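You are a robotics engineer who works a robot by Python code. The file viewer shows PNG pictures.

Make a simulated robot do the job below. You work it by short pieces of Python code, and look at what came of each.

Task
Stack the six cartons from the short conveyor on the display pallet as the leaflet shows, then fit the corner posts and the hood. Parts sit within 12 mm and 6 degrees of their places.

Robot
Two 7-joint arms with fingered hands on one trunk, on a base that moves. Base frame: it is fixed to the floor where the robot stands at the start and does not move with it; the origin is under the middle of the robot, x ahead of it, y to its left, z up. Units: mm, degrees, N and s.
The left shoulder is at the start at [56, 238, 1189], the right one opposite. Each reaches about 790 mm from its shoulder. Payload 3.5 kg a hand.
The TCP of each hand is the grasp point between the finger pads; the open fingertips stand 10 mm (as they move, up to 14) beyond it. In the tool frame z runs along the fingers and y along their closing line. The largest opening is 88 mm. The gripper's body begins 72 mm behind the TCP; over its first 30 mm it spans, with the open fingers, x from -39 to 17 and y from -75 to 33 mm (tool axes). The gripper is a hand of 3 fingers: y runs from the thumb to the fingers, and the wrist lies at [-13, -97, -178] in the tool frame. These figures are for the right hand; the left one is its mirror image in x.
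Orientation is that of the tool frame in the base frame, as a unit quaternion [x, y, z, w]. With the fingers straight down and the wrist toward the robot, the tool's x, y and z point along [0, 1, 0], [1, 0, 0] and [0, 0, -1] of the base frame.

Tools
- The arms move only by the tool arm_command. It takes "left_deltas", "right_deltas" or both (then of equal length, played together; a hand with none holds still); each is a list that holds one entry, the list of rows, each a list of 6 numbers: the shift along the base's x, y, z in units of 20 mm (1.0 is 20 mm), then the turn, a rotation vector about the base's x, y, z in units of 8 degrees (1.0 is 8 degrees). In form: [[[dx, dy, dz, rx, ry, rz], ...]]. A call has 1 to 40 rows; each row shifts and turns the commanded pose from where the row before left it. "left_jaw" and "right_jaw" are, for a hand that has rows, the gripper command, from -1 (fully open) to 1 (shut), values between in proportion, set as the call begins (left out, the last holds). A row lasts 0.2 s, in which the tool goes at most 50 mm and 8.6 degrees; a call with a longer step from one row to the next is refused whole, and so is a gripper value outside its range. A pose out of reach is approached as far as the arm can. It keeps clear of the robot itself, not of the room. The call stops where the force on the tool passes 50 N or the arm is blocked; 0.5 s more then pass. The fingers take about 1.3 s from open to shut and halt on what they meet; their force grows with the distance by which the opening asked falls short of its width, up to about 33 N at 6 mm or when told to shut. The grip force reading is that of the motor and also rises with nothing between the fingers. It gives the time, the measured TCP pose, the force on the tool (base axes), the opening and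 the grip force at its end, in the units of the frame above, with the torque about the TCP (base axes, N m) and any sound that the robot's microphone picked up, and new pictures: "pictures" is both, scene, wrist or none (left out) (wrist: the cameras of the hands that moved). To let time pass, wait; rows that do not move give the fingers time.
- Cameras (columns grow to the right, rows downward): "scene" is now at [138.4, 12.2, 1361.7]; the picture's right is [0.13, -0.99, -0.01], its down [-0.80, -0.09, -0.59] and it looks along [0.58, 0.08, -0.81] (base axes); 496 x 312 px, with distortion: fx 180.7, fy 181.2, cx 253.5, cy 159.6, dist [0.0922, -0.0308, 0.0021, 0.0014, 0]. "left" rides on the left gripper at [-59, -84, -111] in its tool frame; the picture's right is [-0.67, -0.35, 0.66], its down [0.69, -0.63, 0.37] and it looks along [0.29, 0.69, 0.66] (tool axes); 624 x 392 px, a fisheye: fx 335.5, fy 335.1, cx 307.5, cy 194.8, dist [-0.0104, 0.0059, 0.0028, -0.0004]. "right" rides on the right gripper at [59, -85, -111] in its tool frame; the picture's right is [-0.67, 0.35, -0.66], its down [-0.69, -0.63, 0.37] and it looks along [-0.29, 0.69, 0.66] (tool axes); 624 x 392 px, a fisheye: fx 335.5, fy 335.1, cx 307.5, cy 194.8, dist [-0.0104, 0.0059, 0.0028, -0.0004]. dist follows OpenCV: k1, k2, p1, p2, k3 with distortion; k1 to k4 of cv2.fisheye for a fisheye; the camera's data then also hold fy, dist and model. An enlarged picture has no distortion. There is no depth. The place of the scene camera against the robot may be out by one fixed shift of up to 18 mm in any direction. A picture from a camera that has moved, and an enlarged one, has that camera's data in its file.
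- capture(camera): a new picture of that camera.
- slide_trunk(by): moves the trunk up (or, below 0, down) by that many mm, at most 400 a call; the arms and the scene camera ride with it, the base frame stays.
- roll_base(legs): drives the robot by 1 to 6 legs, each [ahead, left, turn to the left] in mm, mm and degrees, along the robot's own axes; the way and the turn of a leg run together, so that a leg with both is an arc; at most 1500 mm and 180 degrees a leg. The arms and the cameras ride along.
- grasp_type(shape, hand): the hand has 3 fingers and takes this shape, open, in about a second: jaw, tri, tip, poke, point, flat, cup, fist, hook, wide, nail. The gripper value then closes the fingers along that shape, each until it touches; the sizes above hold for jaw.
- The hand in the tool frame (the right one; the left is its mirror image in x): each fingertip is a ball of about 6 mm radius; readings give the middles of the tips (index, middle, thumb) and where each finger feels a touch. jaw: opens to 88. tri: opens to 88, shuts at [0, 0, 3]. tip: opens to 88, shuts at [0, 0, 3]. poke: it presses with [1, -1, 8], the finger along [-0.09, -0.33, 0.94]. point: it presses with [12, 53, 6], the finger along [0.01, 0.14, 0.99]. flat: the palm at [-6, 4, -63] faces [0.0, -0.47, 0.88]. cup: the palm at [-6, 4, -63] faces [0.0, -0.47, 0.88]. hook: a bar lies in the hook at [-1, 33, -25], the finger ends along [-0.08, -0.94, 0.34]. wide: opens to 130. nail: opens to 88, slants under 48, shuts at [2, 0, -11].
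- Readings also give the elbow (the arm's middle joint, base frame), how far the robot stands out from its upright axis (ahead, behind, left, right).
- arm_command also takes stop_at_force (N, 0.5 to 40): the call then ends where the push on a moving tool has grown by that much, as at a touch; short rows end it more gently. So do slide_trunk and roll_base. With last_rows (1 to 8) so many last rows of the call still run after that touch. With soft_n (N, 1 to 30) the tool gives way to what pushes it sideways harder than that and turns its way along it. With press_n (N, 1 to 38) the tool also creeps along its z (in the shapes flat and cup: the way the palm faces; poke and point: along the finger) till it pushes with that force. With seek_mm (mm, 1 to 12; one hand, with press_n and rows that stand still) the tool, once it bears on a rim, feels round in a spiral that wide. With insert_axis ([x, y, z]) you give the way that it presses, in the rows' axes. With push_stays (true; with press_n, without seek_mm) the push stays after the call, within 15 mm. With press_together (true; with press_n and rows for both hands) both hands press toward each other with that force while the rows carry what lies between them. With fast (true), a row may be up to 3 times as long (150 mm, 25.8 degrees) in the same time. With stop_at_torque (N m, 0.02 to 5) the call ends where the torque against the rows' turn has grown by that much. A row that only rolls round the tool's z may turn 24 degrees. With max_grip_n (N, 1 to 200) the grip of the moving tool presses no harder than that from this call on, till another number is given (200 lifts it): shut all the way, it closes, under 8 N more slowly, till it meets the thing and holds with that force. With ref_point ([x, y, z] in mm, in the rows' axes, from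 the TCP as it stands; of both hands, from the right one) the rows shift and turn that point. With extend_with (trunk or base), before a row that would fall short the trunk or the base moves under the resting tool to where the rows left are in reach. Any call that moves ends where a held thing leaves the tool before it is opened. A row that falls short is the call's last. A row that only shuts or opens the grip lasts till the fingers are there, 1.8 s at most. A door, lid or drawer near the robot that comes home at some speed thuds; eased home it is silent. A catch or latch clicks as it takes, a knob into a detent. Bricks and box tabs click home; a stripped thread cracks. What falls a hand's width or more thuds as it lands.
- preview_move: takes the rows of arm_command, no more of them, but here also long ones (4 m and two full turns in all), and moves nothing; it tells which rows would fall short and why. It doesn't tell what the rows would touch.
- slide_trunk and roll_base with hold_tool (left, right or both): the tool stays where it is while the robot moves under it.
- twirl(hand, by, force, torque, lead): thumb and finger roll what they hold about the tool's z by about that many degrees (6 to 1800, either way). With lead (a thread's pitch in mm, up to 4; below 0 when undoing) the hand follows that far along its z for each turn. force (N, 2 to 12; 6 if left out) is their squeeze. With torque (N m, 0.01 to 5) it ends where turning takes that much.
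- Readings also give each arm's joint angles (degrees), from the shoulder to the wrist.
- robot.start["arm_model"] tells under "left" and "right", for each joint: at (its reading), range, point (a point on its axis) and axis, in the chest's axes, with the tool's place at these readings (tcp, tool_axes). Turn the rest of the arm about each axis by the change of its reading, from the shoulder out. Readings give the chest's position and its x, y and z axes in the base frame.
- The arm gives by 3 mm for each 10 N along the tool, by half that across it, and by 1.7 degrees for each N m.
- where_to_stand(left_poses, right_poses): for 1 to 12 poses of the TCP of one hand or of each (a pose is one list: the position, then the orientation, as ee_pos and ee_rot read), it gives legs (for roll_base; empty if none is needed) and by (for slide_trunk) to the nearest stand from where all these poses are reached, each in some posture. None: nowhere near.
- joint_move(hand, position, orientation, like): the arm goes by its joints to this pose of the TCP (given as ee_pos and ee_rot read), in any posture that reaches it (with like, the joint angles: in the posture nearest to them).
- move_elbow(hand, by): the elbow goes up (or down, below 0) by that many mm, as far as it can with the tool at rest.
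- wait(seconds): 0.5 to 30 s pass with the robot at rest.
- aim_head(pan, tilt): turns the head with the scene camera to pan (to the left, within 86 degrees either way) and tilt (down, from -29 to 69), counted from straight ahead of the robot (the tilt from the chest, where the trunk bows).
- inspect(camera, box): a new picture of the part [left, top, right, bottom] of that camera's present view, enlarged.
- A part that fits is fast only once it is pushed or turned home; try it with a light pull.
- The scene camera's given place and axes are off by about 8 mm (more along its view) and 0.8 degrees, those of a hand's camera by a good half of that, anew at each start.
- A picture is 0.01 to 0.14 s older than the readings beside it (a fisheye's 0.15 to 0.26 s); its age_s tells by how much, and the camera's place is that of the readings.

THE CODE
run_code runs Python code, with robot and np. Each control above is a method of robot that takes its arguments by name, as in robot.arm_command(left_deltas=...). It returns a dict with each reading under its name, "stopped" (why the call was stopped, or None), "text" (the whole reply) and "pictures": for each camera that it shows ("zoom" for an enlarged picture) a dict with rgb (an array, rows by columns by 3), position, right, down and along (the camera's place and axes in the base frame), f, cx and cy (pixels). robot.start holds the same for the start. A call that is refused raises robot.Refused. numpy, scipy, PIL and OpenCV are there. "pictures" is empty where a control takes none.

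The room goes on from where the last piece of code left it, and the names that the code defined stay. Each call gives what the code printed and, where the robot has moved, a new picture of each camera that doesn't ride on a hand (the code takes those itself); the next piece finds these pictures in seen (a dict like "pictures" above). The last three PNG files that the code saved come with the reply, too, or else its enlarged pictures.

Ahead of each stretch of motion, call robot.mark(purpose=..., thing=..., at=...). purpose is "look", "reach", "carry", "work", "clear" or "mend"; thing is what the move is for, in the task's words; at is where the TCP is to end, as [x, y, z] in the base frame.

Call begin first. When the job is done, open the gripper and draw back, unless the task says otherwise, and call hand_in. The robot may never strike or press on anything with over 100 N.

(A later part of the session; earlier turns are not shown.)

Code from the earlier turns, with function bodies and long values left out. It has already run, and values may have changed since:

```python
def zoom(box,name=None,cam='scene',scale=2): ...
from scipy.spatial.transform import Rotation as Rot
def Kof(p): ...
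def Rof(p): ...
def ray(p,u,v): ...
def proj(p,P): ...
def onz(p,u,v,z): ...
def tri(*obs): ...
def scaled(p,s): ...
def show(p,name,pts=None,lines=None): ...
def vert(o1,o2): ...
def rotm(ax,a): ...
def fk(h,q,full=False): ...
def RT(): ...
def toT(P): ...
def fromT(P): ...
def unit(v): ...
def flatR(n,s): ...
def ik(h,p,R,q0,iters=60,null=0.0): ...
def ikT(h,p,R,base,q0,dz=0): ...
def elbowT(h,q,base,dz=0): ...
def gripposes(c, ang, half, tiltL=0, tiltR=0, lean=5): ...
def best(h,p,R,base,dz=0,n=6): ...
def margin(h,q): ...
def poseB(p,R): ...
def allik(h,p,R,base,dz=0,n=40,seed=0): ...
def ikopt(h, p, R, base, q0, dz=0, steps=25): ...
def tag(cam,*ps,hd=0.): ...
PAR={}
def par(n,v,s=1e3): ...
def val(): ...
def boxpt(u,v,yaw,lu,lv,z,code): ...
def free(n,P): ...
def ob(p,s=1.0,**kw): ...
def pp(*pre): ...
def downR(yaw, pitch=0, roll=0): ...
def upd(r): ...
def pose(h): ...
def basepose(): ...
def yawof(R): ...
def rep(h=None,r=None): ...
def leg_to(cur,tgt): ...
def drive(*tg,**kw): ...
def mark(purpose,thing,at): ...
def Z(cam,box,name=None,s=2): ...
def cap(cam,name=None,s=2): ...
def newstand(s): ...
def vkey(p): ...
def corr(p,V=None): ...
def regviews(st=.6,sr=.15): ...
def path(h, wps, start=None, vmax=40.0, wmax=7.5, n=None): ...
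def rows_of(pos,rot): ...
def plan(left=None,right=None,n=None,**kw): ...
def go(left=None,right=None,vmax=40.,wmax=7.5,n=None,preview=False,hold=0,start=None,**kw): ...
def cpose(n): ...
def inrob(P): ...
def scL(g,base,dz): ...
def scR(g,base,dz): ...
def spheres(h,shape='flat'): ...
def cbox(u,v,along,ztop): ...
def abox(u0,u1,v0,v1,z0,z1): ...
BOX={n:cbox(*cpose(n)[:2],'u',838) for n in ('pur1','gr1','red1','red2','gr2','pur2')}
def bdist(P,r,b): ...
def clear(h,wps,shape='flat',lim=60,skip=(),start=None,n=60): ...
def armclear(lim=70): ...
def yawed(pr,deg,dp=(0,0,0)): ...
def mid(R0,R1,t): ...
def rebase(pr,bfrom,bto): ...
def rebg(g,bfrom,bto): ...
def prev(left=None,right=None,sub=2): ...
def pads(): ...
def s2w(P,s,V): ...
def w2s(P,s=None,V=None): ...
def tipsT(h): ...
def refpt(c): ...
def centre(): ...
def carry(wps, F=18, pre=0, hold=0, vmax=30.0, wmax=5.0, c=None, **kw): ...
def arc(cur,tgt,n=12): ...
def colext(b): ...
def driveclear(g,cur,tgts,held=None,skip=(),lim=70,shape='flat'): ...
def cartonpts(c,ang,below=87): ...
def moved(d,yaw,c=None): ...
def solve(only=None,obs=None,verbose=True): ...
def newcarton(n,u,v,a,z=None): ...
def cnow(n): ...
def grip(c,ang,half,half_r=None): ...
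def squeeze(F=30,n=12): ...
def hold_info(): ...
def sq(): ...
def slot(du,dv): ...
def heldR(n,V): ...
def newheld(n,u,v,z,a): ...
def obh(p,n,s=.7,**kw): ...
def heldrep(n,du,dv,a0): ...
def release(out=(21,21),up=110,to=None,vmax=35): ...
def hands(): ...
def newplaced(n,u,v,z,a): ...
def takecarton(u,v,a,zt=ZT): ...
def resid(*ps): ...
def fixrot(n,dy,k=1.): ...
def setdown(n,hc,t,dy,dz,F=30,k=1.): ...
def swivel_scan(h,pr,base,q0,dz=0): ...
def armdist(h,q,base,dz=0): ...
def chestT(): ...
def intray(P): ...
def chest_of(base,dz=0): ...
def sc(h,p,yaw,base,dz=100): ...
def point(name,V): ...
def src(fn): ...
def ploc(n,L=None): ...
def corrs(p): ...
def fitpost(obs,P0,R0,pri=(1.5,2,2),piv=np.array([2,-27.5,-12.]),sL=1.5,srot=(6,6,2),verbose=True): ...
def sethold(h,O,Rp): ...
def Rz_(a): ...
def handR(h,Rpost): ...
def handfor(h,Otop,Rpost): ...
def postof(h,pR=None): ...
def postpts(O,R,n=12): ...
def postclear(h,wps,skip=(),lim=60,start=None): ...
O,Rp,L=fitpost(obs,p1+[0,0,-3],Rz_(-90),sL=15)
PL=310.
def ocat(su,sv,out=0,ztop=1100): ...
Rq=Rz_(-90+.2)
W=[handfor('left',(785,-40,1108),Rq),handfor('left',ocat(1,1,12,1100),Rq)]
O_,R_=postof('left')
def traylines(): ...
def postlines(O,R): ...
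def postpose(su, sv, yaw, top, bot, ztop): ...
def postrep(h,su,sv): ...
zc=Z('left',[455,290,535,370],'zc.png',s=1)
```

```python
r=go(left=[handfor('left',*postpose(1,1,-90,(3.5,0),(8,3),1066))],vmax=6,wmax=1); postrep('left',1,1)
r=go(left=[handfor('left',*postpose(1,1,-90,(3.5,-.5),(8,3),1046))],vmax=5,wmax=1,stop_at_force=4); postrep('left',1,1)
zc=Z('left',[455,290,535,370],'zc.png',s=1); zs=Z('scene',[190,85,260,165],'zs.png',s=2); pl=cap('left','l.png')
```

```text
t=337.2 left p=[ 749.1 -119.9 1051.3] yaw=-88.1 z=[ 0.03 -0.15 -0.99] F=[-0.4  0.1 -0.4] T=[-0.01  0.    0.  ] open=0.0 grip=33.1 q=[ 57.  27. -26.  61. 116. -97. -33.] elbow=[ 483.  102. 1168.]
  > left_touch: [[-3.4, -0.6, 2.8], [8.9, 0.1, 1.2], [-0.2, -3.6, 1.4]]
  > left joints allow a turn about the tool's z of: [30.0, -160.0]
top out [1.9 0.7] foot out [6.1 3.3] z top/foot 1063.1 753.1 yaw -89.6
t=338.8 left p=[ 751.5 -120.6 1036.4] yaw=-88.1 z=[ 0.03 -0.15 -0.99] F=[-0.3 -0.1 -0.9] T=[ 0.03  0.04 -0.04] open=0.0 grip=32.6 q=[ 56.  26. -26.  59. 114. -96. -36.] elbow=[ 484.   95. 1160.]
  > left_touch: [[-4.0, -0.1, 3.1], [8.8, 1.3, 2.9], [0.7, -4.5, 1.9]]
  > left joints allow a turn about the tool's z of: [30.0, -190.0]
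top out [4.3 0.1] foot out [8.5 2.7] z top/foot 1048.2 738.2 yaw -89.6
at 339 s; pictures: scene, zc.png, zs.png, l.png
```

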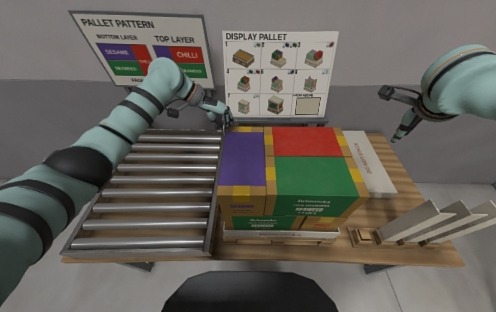

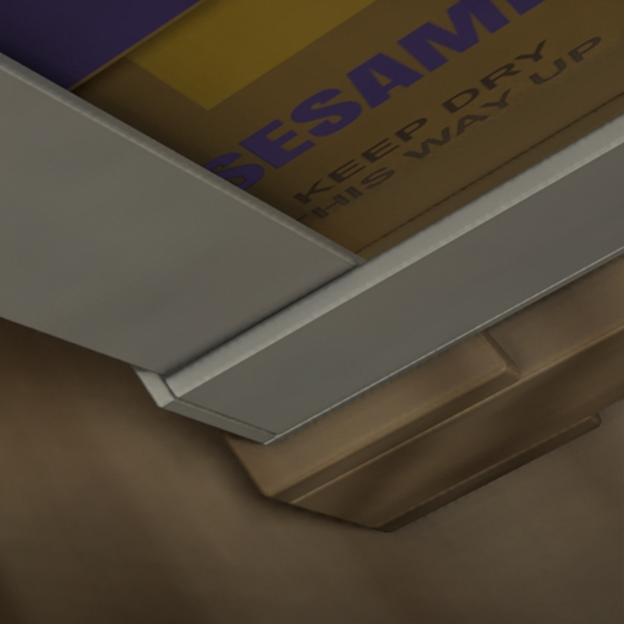

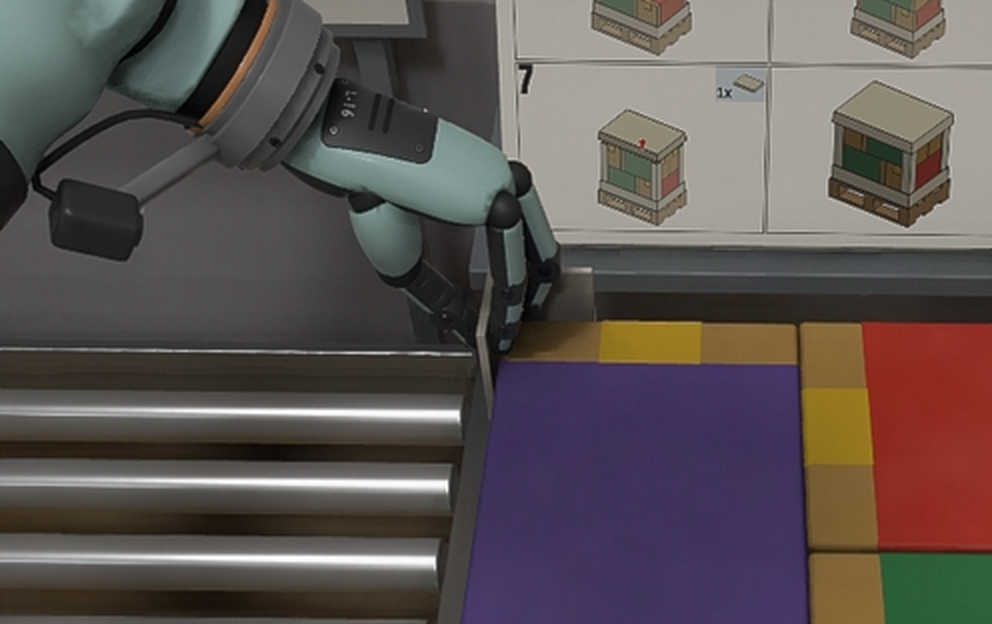

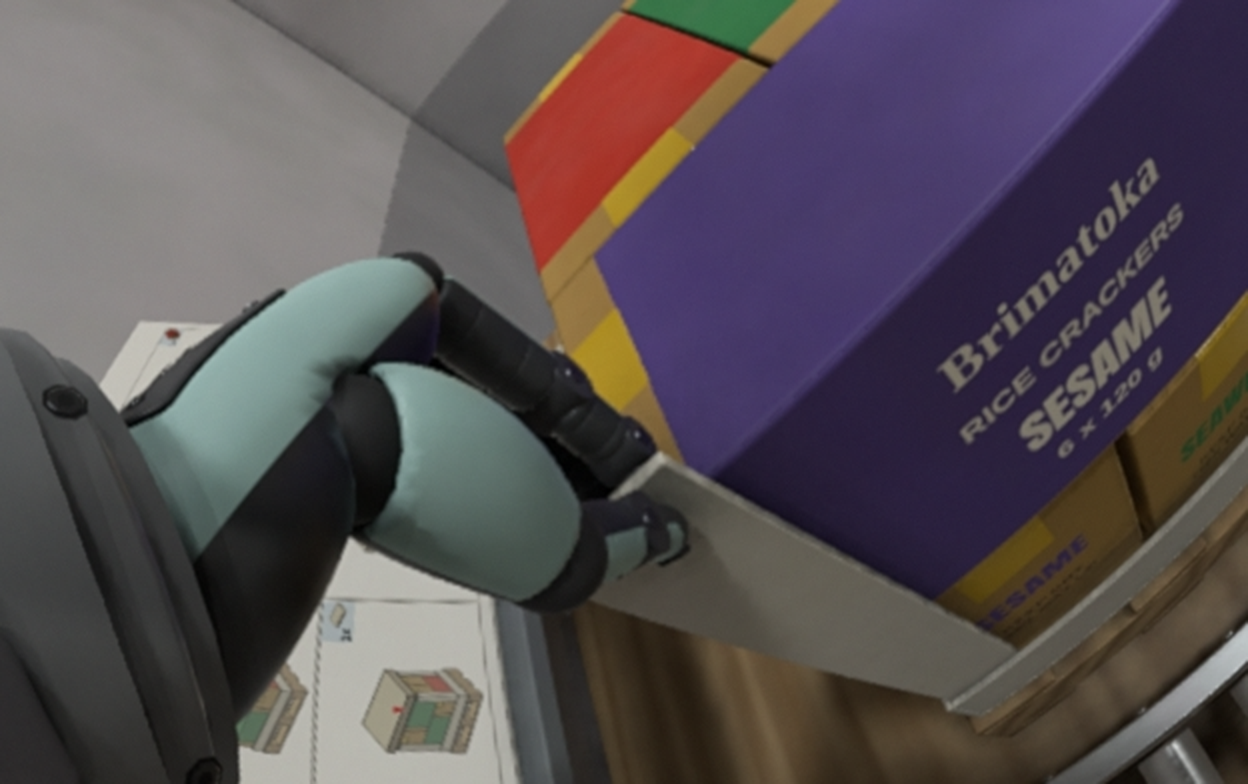

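```python
p,R=pose('left'); mark('clear','corner post',p+[0,10,60])
r=upd(robot.arm_command(left_deltas=[[[0]*6]*3],left_jaw=0.6)); rep('left',r)
zs=Z('scene',[190,85,260,165],'zs.png',s=2); pl=cap('left','l.png')
```

```text
t=340.5 left p=[ 750.4 -121.7 1035.7] yaw=-88.7 z=[ 0.03 -0.16 -0.99] F=[-0.1 -0.5 -0.3] T=[0.05 0.   0.01] open=20.7 grip=0.1 q=[ 56.  26. -26.  59. 114. -96. -36.] elbow=[ 484.   95. 1160.]
  > left joints allow a turn about the tool's z of: [30.0, -190.0]
at 341 s; pictures: scene, zs.png, l.png
```

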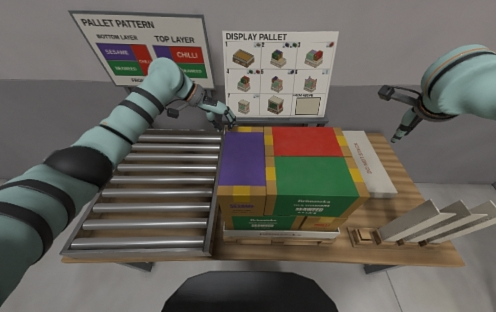

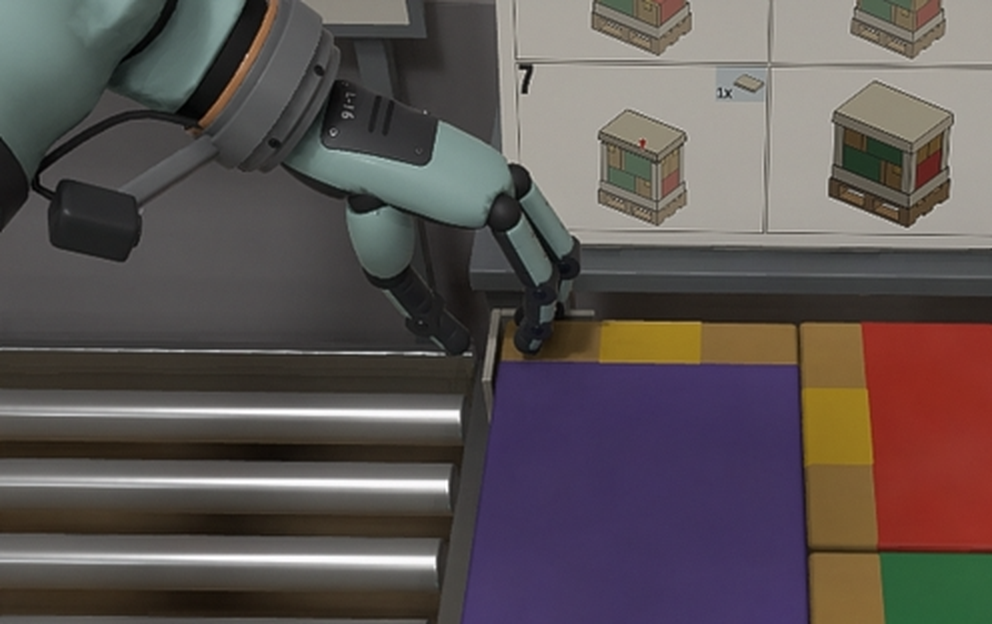

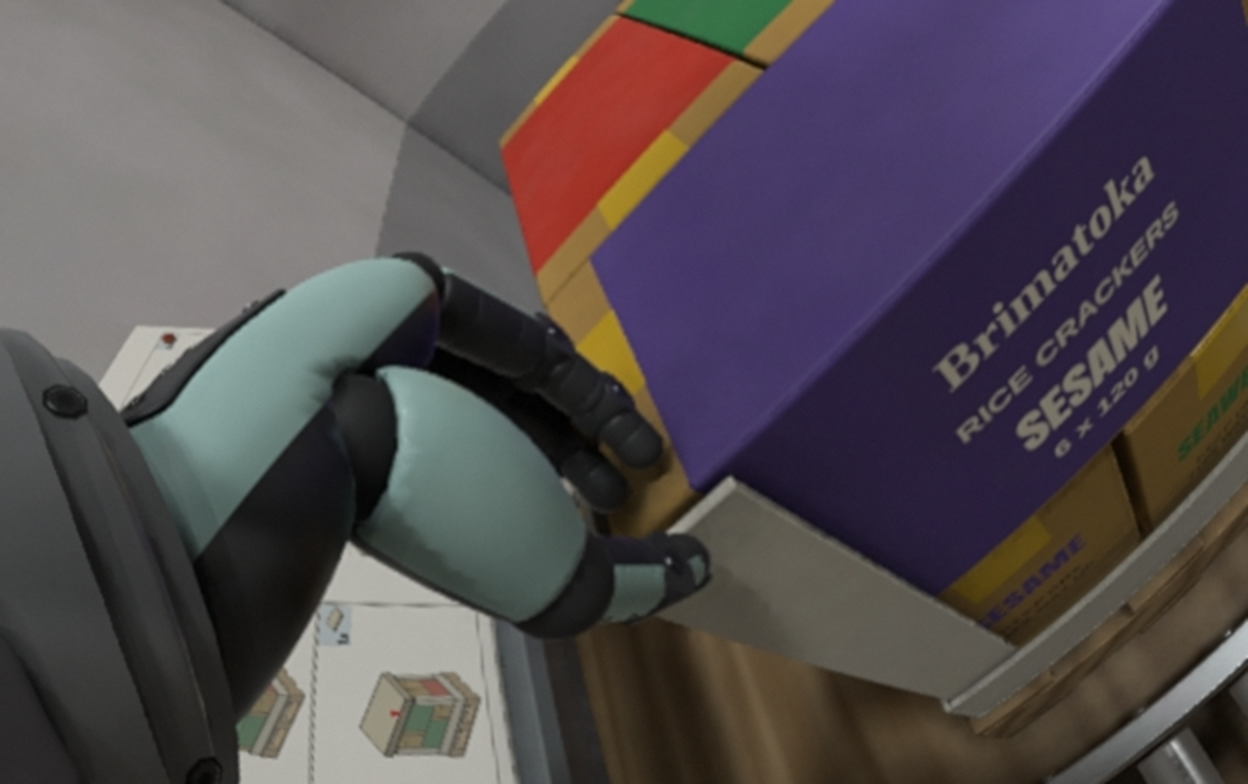

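```python
print('VE top',tri((corrs(pl),735,479),(corrs(zs),483,381)))
for n,uv in (('OC',(493,311)),('UE',(593,311))): print(n,onz(corrs(zs),*uv,1026).round(1))
print('seat',ocat(1,1))
c1=cnow('post1'); print(c1)
def pinchR(yaw,tilt=8.5): return Rz_(yaw)@downR(0)@rotm([1,0,0],np.radians(-tilt))
print(pinchR(-90).round(2))
Rg=pinchR(-90); pg=np.array([c1[0]+27.5,c1[1]-2.3,931.])
WR=[(np.array([570,-690,1080.]),mid(pose('right')[1],Rg,.6)),(pg+[0,0,38],Rg)]
p,R=pose('left'); WL=[(p+[-3,12,50],R),(np.array([600,60,1130.]),downR(-35))]
BOX['pBL']=abox(733,780,-165,-117,715,1028)
clear('right',WR,shape='jaw'); prev(left=WL); prev(right=WR+[(pg,Rg),(pg+[0,0,160],Rg)])
```

```text
VE top (array([ 732.6, -119.5, 1025.9]), [0.3, 0.3])
OC [ 776. -119. 1026.]
UE [ 776.9 -162.8 1026. ]
seat [ 775.56 -118.   1100.  ]
[ 510.58 -733.47    0.15]
[[ 1.    0.    0.  ]
 [ 0.   -0.99 -0.15]
 [ 0.    0.15 -0.99]]
right clearance {'post1': 22}
every row is in reach
right hand would fall short: row 8 (row 8: joint 7 at its end (1 is at the shoulder); short by 56.0 mm and 0.0 degrees; another posture of the arm reaches the last pose; with extend_with the robot looks for a place from which the rows are in reach)
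at 341 s; pictures: scene
```

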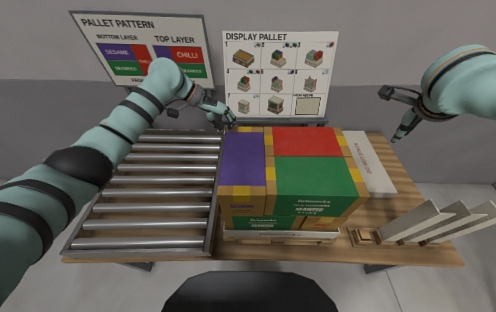

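```python
mark('reach','corner post',pg)
r=go(left=WL,right=WR,vmax=35,wmax=7,right_jaw=0.32); armclear()
pr=cap('right','r.png')
```

```text
t=343.5 left p=[ 602.7   60.6 1130.8] yaw=-35.1 z=[-0.  0. -1.] F=[-0.7 -0.4 -0.3] T=[ 0.04 -0.01 -0.02] open=20.7 grip=0.1 q=[ 26.  72. -12. 123. 103. -86.  35.] elbow=[ 315.  300. 1222.]
  > left joints allow a turn about the tool's z of: [90.0, -80.0]
  > right joints allow a turn about the tool's z of: [0.0, -90.0]
t=343.5 right p=[ 536.1 -732.8  967.9] yaw=-89.9 z=[-0.01 -0.15 -0.99] F=[ 0.8  0.4 -0.1] T=[0.05 0.04 0.01] open=30.0 grip=0.1 q=[  26.   81.  -50.  111.   80. -121.  172.] elbow=[ 298. -743. 1244.]
  > left joints allow a turn about the tool's z of: [90.0, -80.0]
  > right joints allow a turn about the tool's z of: [0.0, -90.0]
left arm {}
right arm {}
at 344 s; pictures: scene, r.png
```

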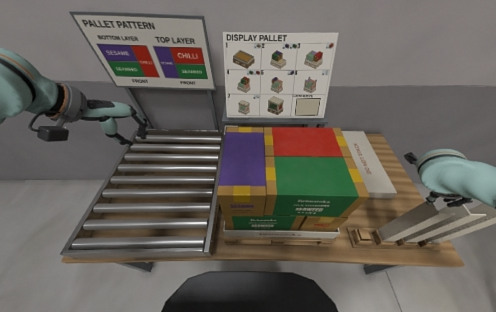

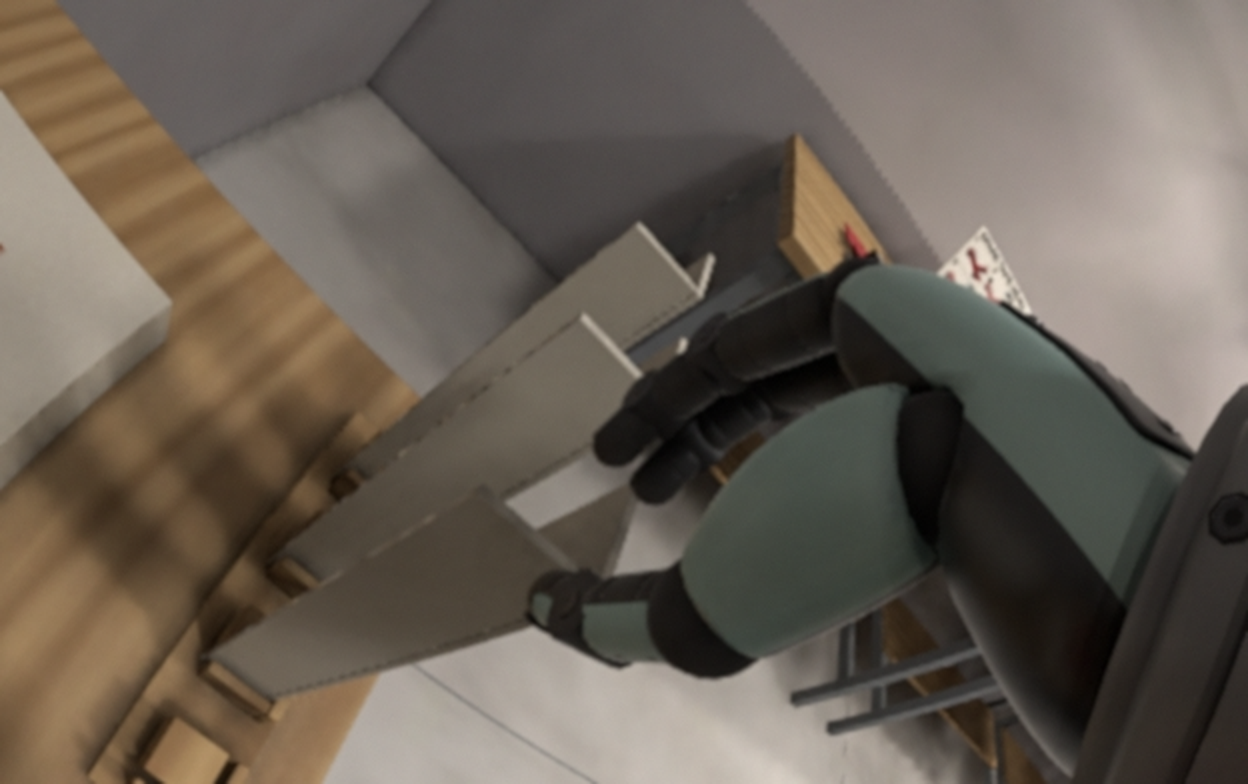

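```python
za=Z('right',[225,205,335,315],'za.png',s=1); zb=Z('right',[275,95,375,195],'zb.png',s=1)
def racklines(*ns):
    out=[]
    for n in ns: c=cnow(n); out+=postlines(np.array([c[0],c[1],val()['pz']]),Rz_(c[2]))
    return out
show(corrs(za),'za2.png',lines=racklines('post1'))
```

```text
at 344 s; pictures: za.png, zb.png, za2.png
```

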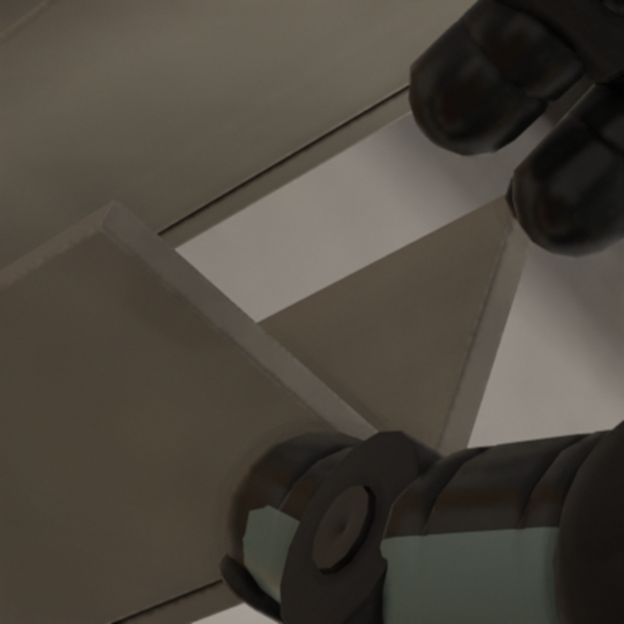

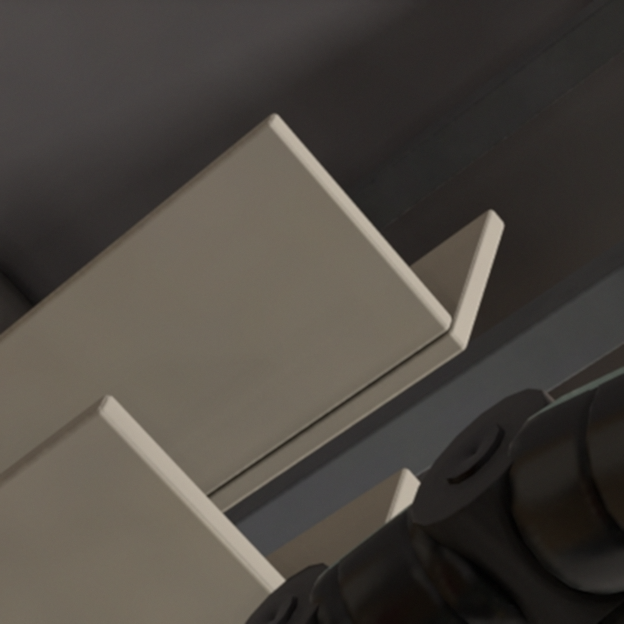

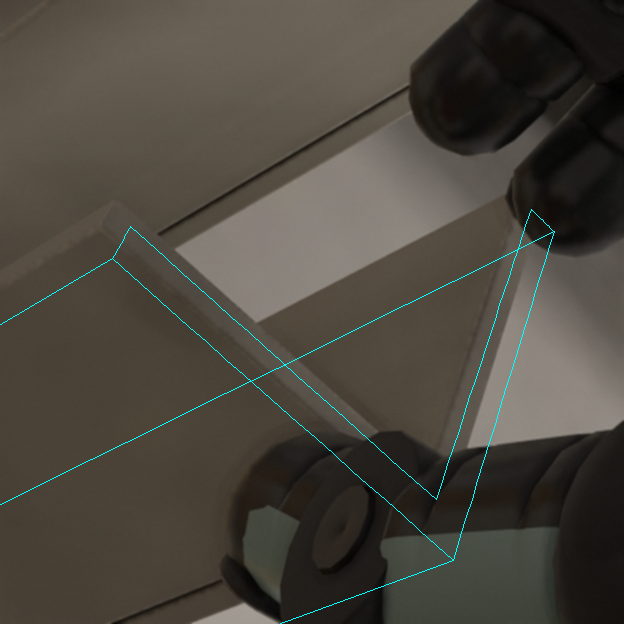

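```python
ue=onz(corrs(za),100,226,942.7); ui=onz(corrs(za),116,200,942.7); vi=onz(corrs(za),511,212,942.7)
print(ue.round(1),ui.round(1),vi.round(1)); 
for n,uv in (('p2UE',(100,404)),('p3UE',(270,121)),('p3OC',(463,349)),('p3VE',(504,224))): print(n,onz(corrs(zb),*uv,942.7).round(1))
print(cnow('post2'),cnow('post3'))
pg=np.array([ue[0]-44.4+27,ue[1]-2.3,930.5]); print(pg)
r=go(right=[(pg,Rg)],vmax=15); print(tipsT('right').round(1))
r=upd(robot.arm_command(right_deltas=[[[0]*6]*1],right_jaw=1.0)); rep('right',r); print(tipsT('right').round(1))
pr0=cap('right','r.png')
```

```text
[ 557.5 -735.1  942.7] [ 557.5 -738.4  942.7] [ 517.2 -775.   942.7]
p2UE [ 558.2 -819.8  942.7]
p3UE [ 558.5 -903.4  942.7]
p3OC [ 514.3 -902.7  942.7]
p3VE [ 514.3 -948.2  942.7]
[ 510.92 -817.32   -0.07] [ 510.9  -900.72    0.08]
[ 540.08 -737.38  930.5 ]
t=345.6 right p=[ 542.5 -740.1  931.7] yaw=-90.1 z=[ 0.   -0.15 -0.99] F=[-0.3 -0.2  0.8] T=[ 0.03  0.01 -0.06] open=30.0 grip=0.1 q=[  24.   77.  -52.  105.   72. -116.  169.] elbow=[ 297. -739. 1220.]
  > right joints allow a turn about the tool's z of: [0.0, -100.0]
[[ 547.6 -761.7  931.4]
 [ 533.1 -761.1  931.8]
 [ 542.2 -718.7  925.1]]
t=347.6 right p=[ 542.4 -740.3  931.4] yaw=-90.0 z=[ 0.   -0.15 -0.99] F=[-0.2 -0.3  0.4] T=[-0.   -0.01 -0.05] open=0.0 grip=32.9 q=[  24.   77.  -52.  105.   72. -116.  169.] elbow=[ 297. -739. 1220.]
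  > right_touch: [[4.9, 2.3, 2.5], [-8.2, 1.4, 3.3], [-0.7, -1.9, 2.3]]
  > right joints allow a turn about the tool's z of: [0.0, -100.0]
[[ 546.9 -746.2  929.1]
 [ 533.  -744.9  928.9]
 [ 543.1 -735.6  928.7]]
at 348 s; pictures: scene, r.png
```

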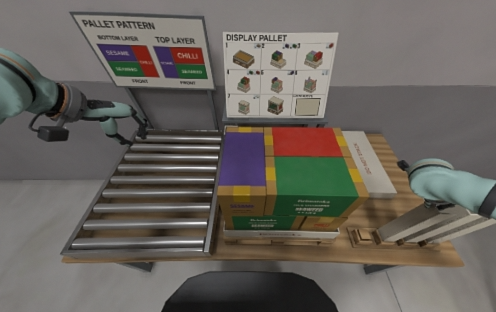

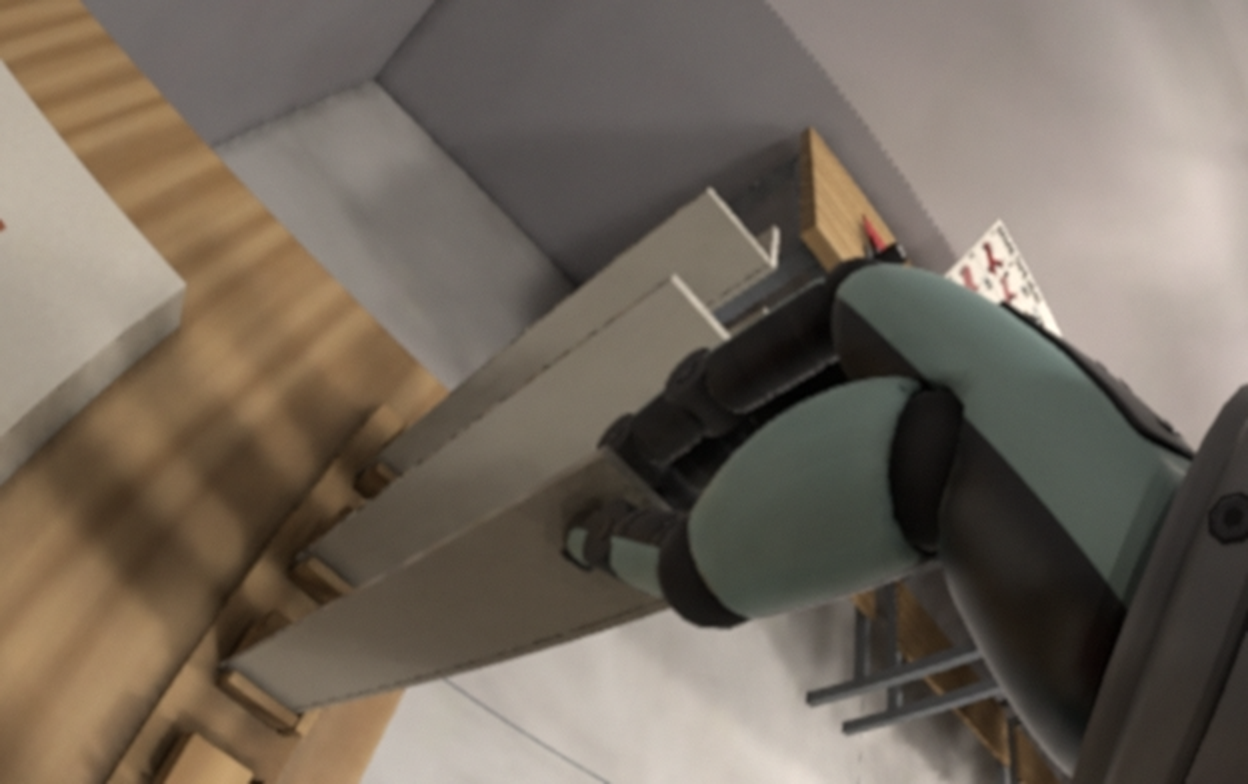

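```python
p,R=pose('right'); BOX.pop('post1',None)
sethold('right',np.array([513.1,-737.6,942.7]),np.eye(3))
W=[(p+[0,0,62],R),(np.array([575,-725,1035.]),handR('right',Rz_(35))),(np.array([660,-680,1080.]),handR('right',Rz_(100))),(np.array([770,-590,1090.]),handR('right',Rz_(180)))]
postclear('right',W); clear('right',W,shape='jaw'); prev(right=W+[handfor('right',*postpose(1,-1,180,(10,10),(10,10),1100)),handfor('right',*postpose(1,-1,180,(0,0),(0,0),1046))])
pos,rot=path('right',W,vmax=25,wmax=7.5); print(len(pos)); print(pos[:8].round(1))
```

```text
in tool: O [-29.3  -0.9 -11.7] down axis [-0.   -0.15  0.99]
post clearance {'table': 3, 'tray': 31, 'C': 43, 'E': 45, 'post2': 38, 'rack': -23}
right clearance {}
right hand would fall short: row 8, 9 (row 8: the arm is stretched; short by 16.0 mm and 9.0 degrees; another posture of the arm reaches the last pose; with extend_with the robot looks for a place from which the rows are in reach)
30
[[ 542.4 -740.3  931.4]
 [ 542.4 -740.3  941.2]
 [ 542.4 -740.3  957.5]
 [ 543.1 -740.   979. ]
 [ 546.4 -738.4  995.9]
 [ 552.5 -735.5 1006.3]
 [ 559.3 -732.3 1015. ]
 [ 566.2 -729.1 1023.7]]
at 348 s; pictures: scene
```

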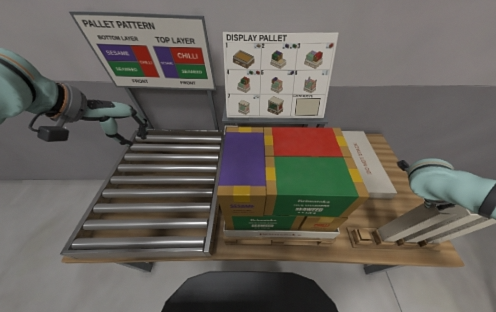

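```python
for last in [(757,-582,1088),(755,-575,1085)]:
    W=[(p+[0,0,68],R),(np.array([572,-722,1040.]),handR('right',Rz_(35))),(np.array([650,-660,1080.]),handR('right',Rz_(110))),(np.array(last,float),handR('right',Rz_(180)))]
    postclear('right',W); prev(right=W+[handfor('right',*postpose(1,-1,180,(10,10),(10,10),1100)),handfor('right',*postpose(1,-1,180,(0,0),(0,0),1046))],sub=4)
for pz in (1090,1036):
  for pp_ in [(757,-582),(750,-521)]:
    print(ikopt('right',np.array([*pp_,pz],float),handR('right',Rz_(180)),basepose(),[50,30,-20,60,110,-100,-30],100))
```

```text
post clearance {'table': 3, 'tray': 18, 'C': 29, 'E': 31, 'post2': 38, 'rack': -23}
right hand would fall short: row 16, 17 (row 16: the arm is stretched; short by 7.0 mm and 4.0 degrees; another posture of the arm reaches the last pose; with extend_with the robot looks for a place from which the rows are in reach)
post clearance {'table': 3, 'tray': 11, 'C': 22, 'E': 24, 'post2': 38, 'rack': -23}
right hand would fall short: row 16 (row 16: the arm is stretched; short by 4.0 mm and 2.0 degrees; another posture of the arm reaches the last pose; with extend_with the robot looks for a place from which the rows are in reach)
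(array([  76.49,   39.34,   25.1 ,    5.  ,   86.98, -132.2 ,  -61.61]), np.float64(10.120382316041198))
(array([  61.11,   39.37,   -9.92,   39.57,  131.45, -130.42,  -38.96]), 0)
(array([  71.16,   37.73,   19.94,    5.17,   88.66, -125.36,  -69.11]), np.float64(15.905060273540913))
(array([  59.  ,   35.42,   -5.93,   33.51,  122.03, -126.1 ,  -48.99]), 0)
at 348 s; pictures: scene
```

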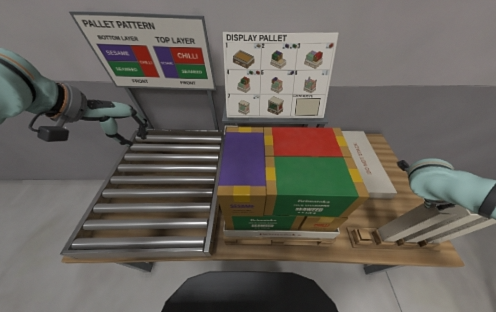

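```python
W=[(p+[0,0,68],R),(np.array([572,-722,1040.]),handR('right',Rz_(30))),(np.array([665,-640,1085.]),handR('right',Rz_(100))),(np.array([752,-572,1088.]),handR('right',Rz_(148)))]
W2=[handfor('right',*postpose(1,-1,180,(11,11),(11,11),1100))]
postclear('right',W); postclear('right',W2,start=W[-1]); prev(right=W+W2+[handfor('right',*postpose(1,-1,180,(0,0),(0,0),1046))],sub=4)
```

```text
post clearance {'table': 3, 'tray': 33, 'C': 46, 'E': 48, 'post2': 38, 'rack': -22}
post clearance {'tray': 13, 'C': 16, 'E': 17}
every row is in reach
at 348 s; pictures: scene
```

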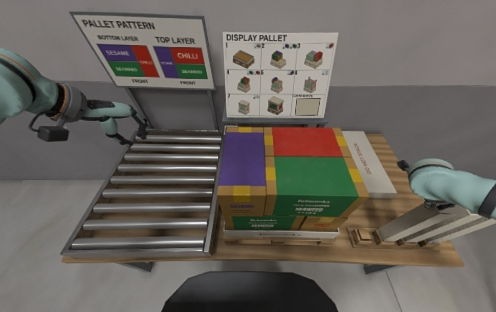

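```python
mark('carry','corner post',(750,-521,1036))
r=go(right=W,vmax=25,wmax=7.5); armclear()
pr=cap('right','r.png'); zc=Z('right',[75,300,165,385],'zc.png',s=1); zs=Z('scene',[310,85,400,175],'zs.png',s=2)
```

```text
t=353.5 right p=[ 750.8 -569.8 1088.2] yaw=57.5 z=[ 0.07  0.13 -0.99] F=[-0.1  0.  -1.7] T=[0.   0.   0.01] open=0.0 grip=33.0 q=[ 52.  64. -40.  65. 135. -78. -36.] elbow=[ 408. -688. 1240.]
  > right_touch: [[4.5, 2.1, 3.3], [-8.6, 1.5, 2.2], [1.8, -1.5, 2.3]]
  > right joints allow a turn about the tool's z of: [180.0, -40.0]
left arm {}
right arm {}
at 353 s; pictures: scene, r.png, zc.png, zs.png
```

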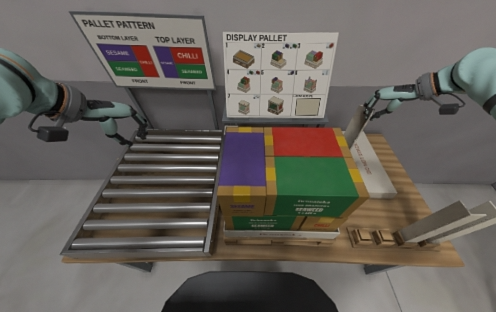

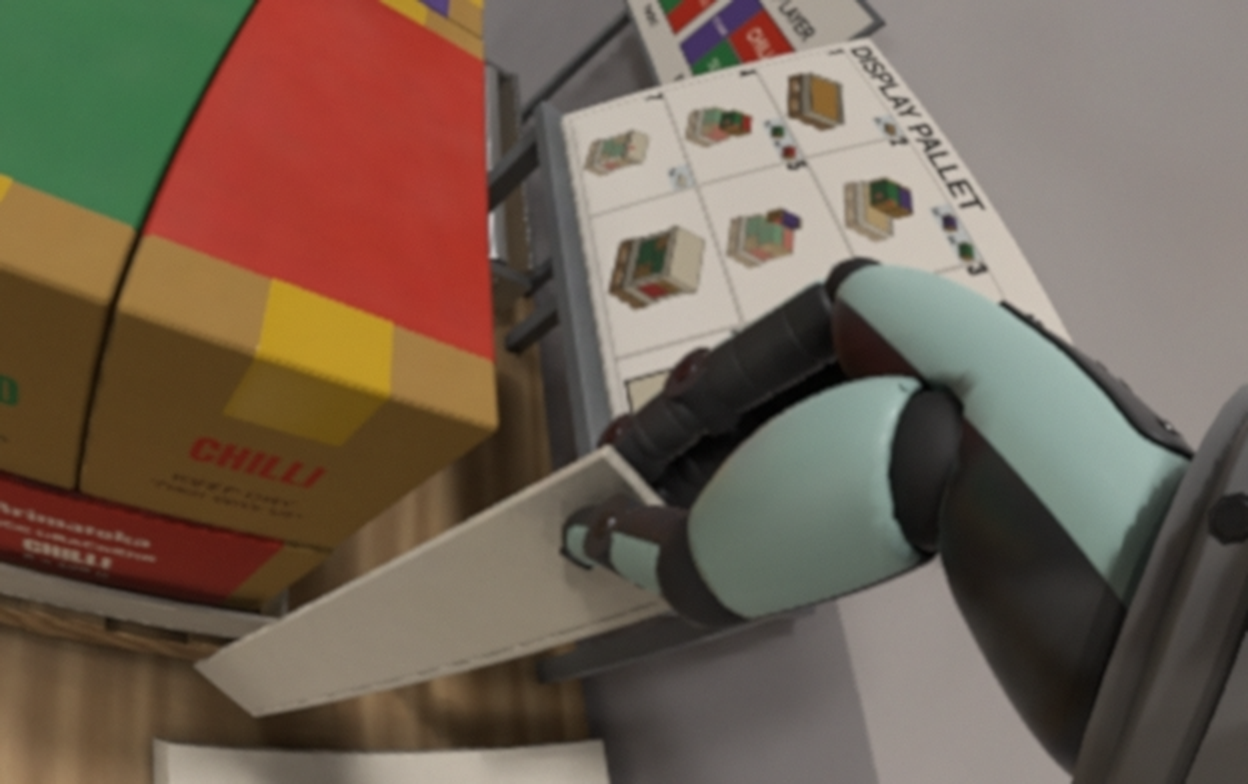

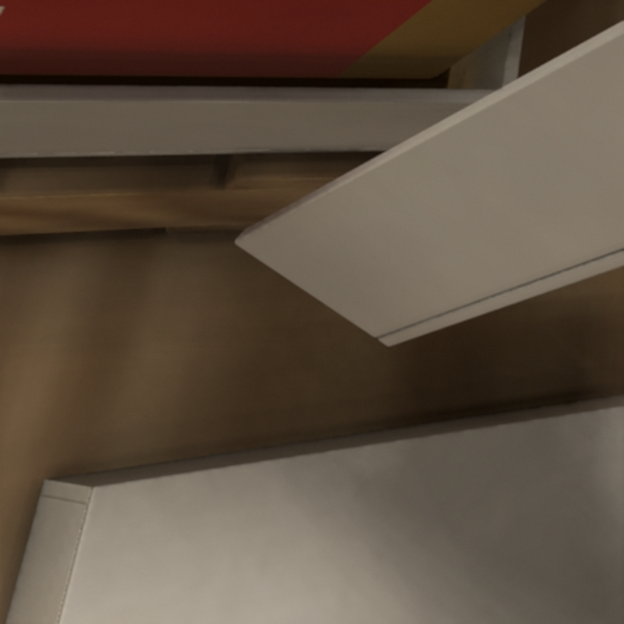

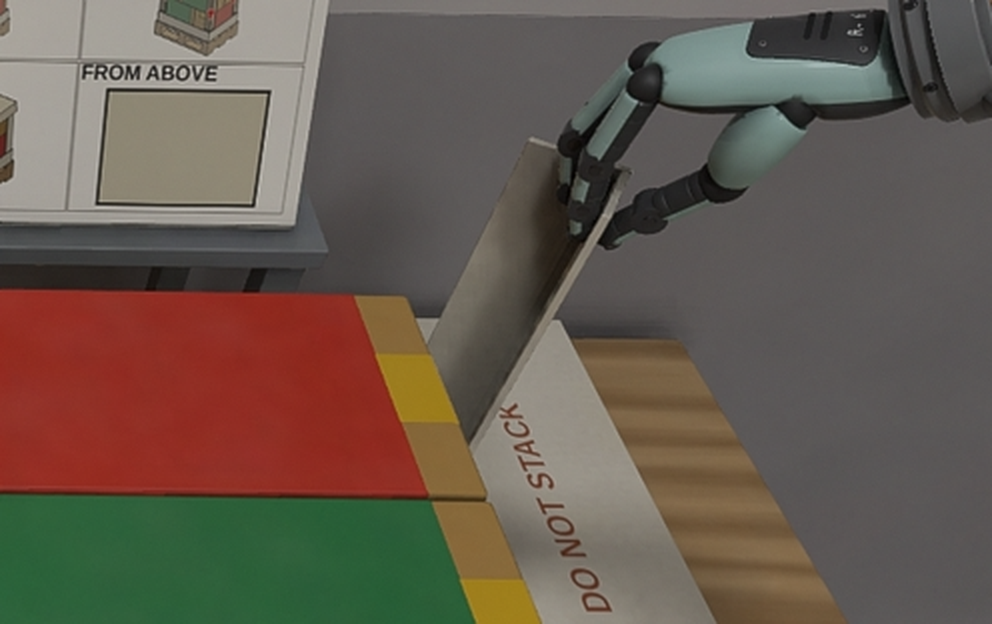

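```python
p1,R1=pose('right'); O0,Rp0=postof('right'); print(O0.round(1),Rp0.round(3))
obs=[(zc,'UE_b',235,243,.6),(zc,'OC_b',389,346,.6),(zc,'OC_e',623,264,.6),(pr,'UE_t',604,455,.7),(zs,'VE_t',531,139,1.5),(zs,'UE_t',632,172,1.5),(zs,'UE_e',473,452,1.5),(zs,'VI_e',428,342,1.5)]
O,Rp,L=fitpost(obs,p1+[0,0,-3],Rp0,piv=np.array([29,-2,-14.]),pri=(2,1.5,2)); print(Rp.round(3))
show(corrs(zc),'zc2.png',lines=traylines()+postlines(O,Rp))
```

```text
[ 774.2 -587.8 1099.4] [[-0.84 -0.54  0.  ]
 [ 0.54 -0.84  0.  ]
 [ 0.    0.    1.  ]]
x [-1.82 -0.04  1.53  1.76 -2.18 -0.91  0.29] sd [0.8  0.88 1.06 0.19 0.17 0.92 1.51]
res [ -0.4   0.    0.5  -0.3   0.    0.   -0.    0.5  -0.1 -12.6  -2.5   1.3   0.8]
OC top [ 776.2 -588.3 1099.6] OC bot [ 759.9 -590.2  789.7] L 310.3
[[-0.83 -0.55  0.05]
 [ 0.55 -0.84  0.01]
 [ 0.04  0.03  1.  ]]
at 353 s; pictures: zc2.png
```

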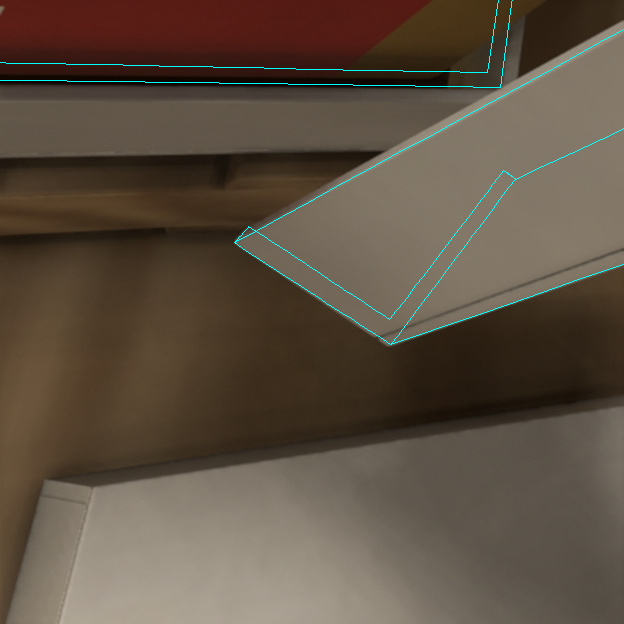

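```python
PAR['s19u'][0]-=2.7; PAR['s19v'][0]+=2.8
obs[5]=(zs,'OC_t',632,172,2.)
O,Rp,L=fitpost(obs,p1+[0,0,-3],Rp0,piv=np.array([29,-2,-14.]),pri=(2,1.5,2)); sethold('right',O,Rp)
W2=[handfor('right',*postpose(1,-1,180,(9,9),(9,9),1098))]
postclear('right',W2); prev(right=W2)
r=go(right=W2,vmax=12,wmax=6); postrep('right',1,-1)
zc=Z('right',[70,295,160,380],'zc.png',s=1); show(corrs(zc),'zc2.png',lines=traylines()+postlines(*postof('right')))
zs=Z('scene',[300,85,390,175],'zs.png',s=2)
```

```text
x [-1.98 -0.59  0.57  1.83 -2.17 -1.36  0.25] sd [0.8  0.84 0.97 0.19 0.18 0.9  1.49]
res [-0.1 -0.2  0.2 -0.1  0.1 -0.5 -0.1  0.2 -0.4  0.5 -0.1  0.9  0.6]
OC top [ 776.5 -588.1 1098.7] OC bot [ 760.  -590.2  788.8] L 310.3
in tool: O [-31.4  -0.  -10.8] down axis [ 0.04 -0.18  0.98]
post clearance {'tray': 12, 'C': 16, 'E': 17}
every row is in reach
t=355.5 right p=[ 759.  -533.2 1085.2] yaw=92.1 z=[ 0.03  0.18 -0.98] F=[-0.3  1.2  0.2] T=[0.   0.03 0.01] open=0.0 grip=32.8 q=[  68.   45.  -39.   29.  151. -119.  -56.] elbow=[ 488. -597. 1248.]
  > right_touch: [[5.1, 2.3, 2.5], [-8.8, 2.0, 2.0], [1.2, -1.7, 1.7]]
  > right joints allow a turn about the tool's z of: [190.0, 0.0]
top out [10.5 10.7] foot out [10.3 13.1] z top/foot 1096.9 786.9 yaw -179.6
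at 355 s; pictures: scene, zc.png, zc2.png, zs.png
```

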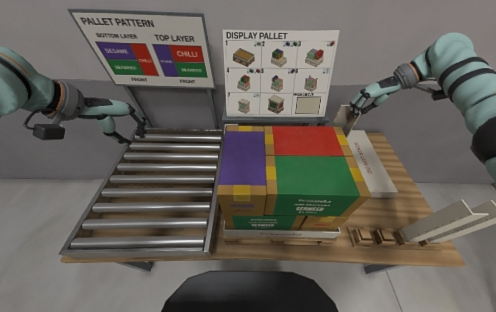

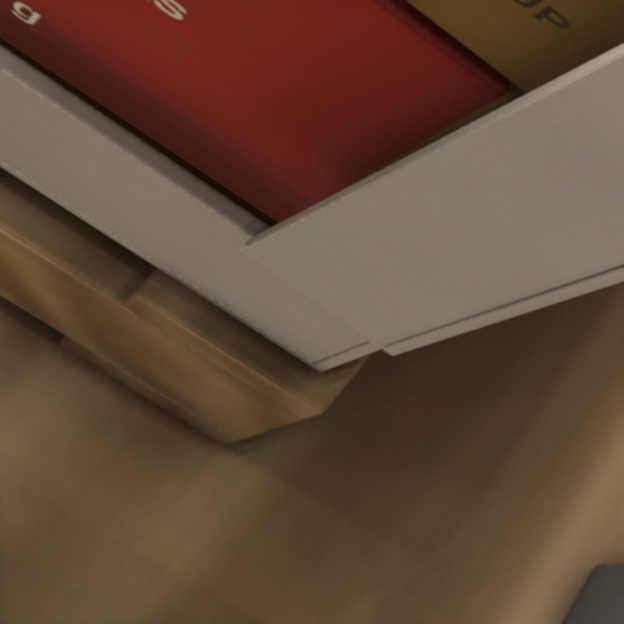

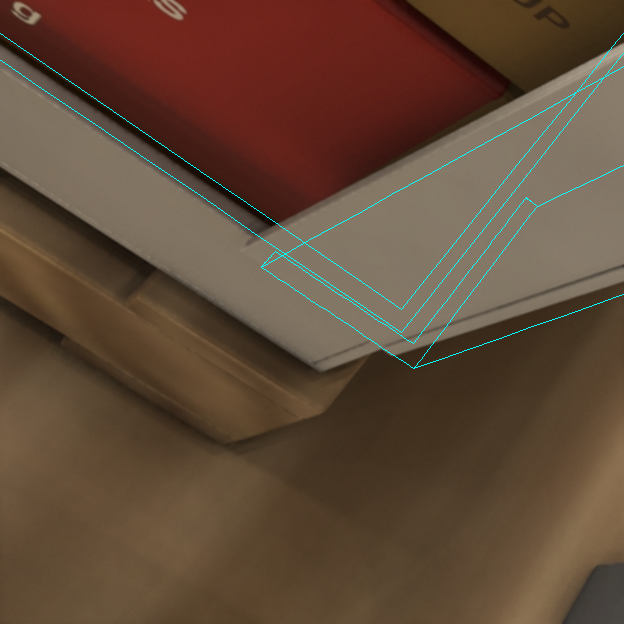

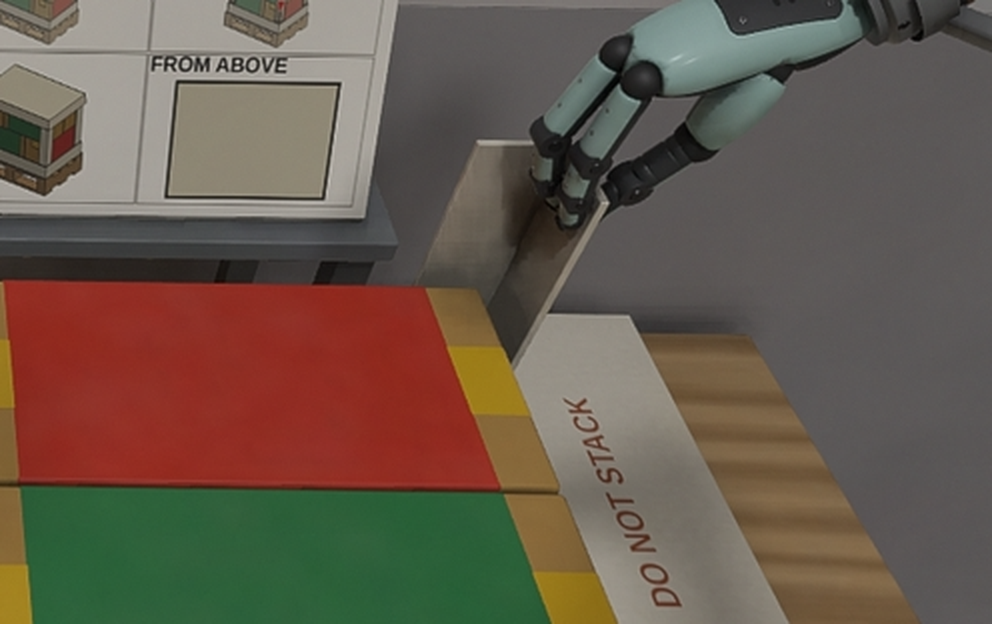

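```python
p1,R1=pose('right'); O0,Rp0=postof('right')
obs=[(zc,'UE_b',241,250,.6),(zc,'OC_b',391,355,.6),(zc,'OC_e',623,281,.6),(zs,'VE_t',477,141,1.5),(zs,'UE_t',608,204,1.5),(zs,'UE_e',514,368,1.5),(zs,'VI_e',417,287,1.5)]
O,Rp,L=fitpost(obs,O0+Rp0@np.array([31,-2,-14.]),Rp0,piv=np.array([31,-2,-14.]),pri=(.7,.7,.7),srot=(6,6,1.5)); sethold('right',O,Rp); postrep('right',1,-1)
print('tray foot corner',onz(corrs(zc),322,372,711.7).round(1),slot(140.9,-206.4)[0].round(1))
r=go(right=[handfor('right',*postpose(1,-1,180,(2,2),(-4,-4),1096))],vmax=6,wmax=1); postrep('right',1,-1)
r=go(right=[handfor('right',*postpose(1,-1,180,(2,2),(-4,-4),1070))],vmax=6,wmax=1,stop_at_force=4); postrep('right',1,-1)
zc=Z('right',[80,285,170,370],'zc.png',s=1); show(corrs(zc),'zc2.png',lines=traylines()+postlines(*postof('right')))
```

```text
x [-0.19  0.1   0.1  -0.08 -1.25 -0.81  0.21] sd [0.65 0.58 0.64 0.17 0.16 0.88 1.49]
res [-0.1 -0.1  0.4  0.1 -0.4 -0.4 -0.4 -0.  -0.2  0.9  0.1]
OC top [ 790.6 -534.7 1096.3] OC bot [ 783.6 -536.7  786.2] L 310.2
in tool: O [-31.8  -0.7 -10.3] down axis [ 0.06 -0.18  0.98]
top out [11.  11.3] foot out [ 4.1 13.3] z top/foot 1096.3 786.4 yaw 179.5
tray foot corner [ 786.6 -529.5  711.7] [ 784.7 -528.5]
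t=356.7 right p=[ 750.5 -523.5 1086.3] yaw=92.5 z=[ 0.03  0.21 -0.98] F=[ 0.   0.  -1.4] T=[-0.03  0.01  0.01] open=0.0 grip=33.2 q=[  63.   46.  -31.   38.  147. -119.  -52.] elbow=[ 477. -608. 1236.]
  > right_touch: [[4.7, 2.3, 3.3], [-9.0, 1.5, 1.6], [0.6, -1.8, 2.5]]
  > right joints allow a turn about the tool's z of: [180.0, -10.0]
top out [2.4 1.7] foot out [-3.4 -5.6] z top/foot 1097.4 787.6 yaw 180.0
t=358.7 right p=[ 748.9 -523.7 1057.4] yaw=93.1 z=[ 0.03  0.21 -0.98] F=[ 0.1  0.2 -0.8] T=[-0.03  0.01  0.02] open=0.0 grip=33.5 q=[  62.   44.  -30.   34.  145. -118.  -56.] elbow=[ 477. -600. 1224.]
  > right_touch: [[4.3, 2.0, 2.1], [-9.1, 1.4, 1.8], [0.2, -2.2, 2.0]]
  > right joints allow a turn about the tool's z of: [180.0, 0.0]
top out [0.9 1.7] foot out [-5.9 -5.7] z top/foot 1068.5 758.6 yaw -179.4
at 359 s; pictures: scene, zc.png, zc2.png
```

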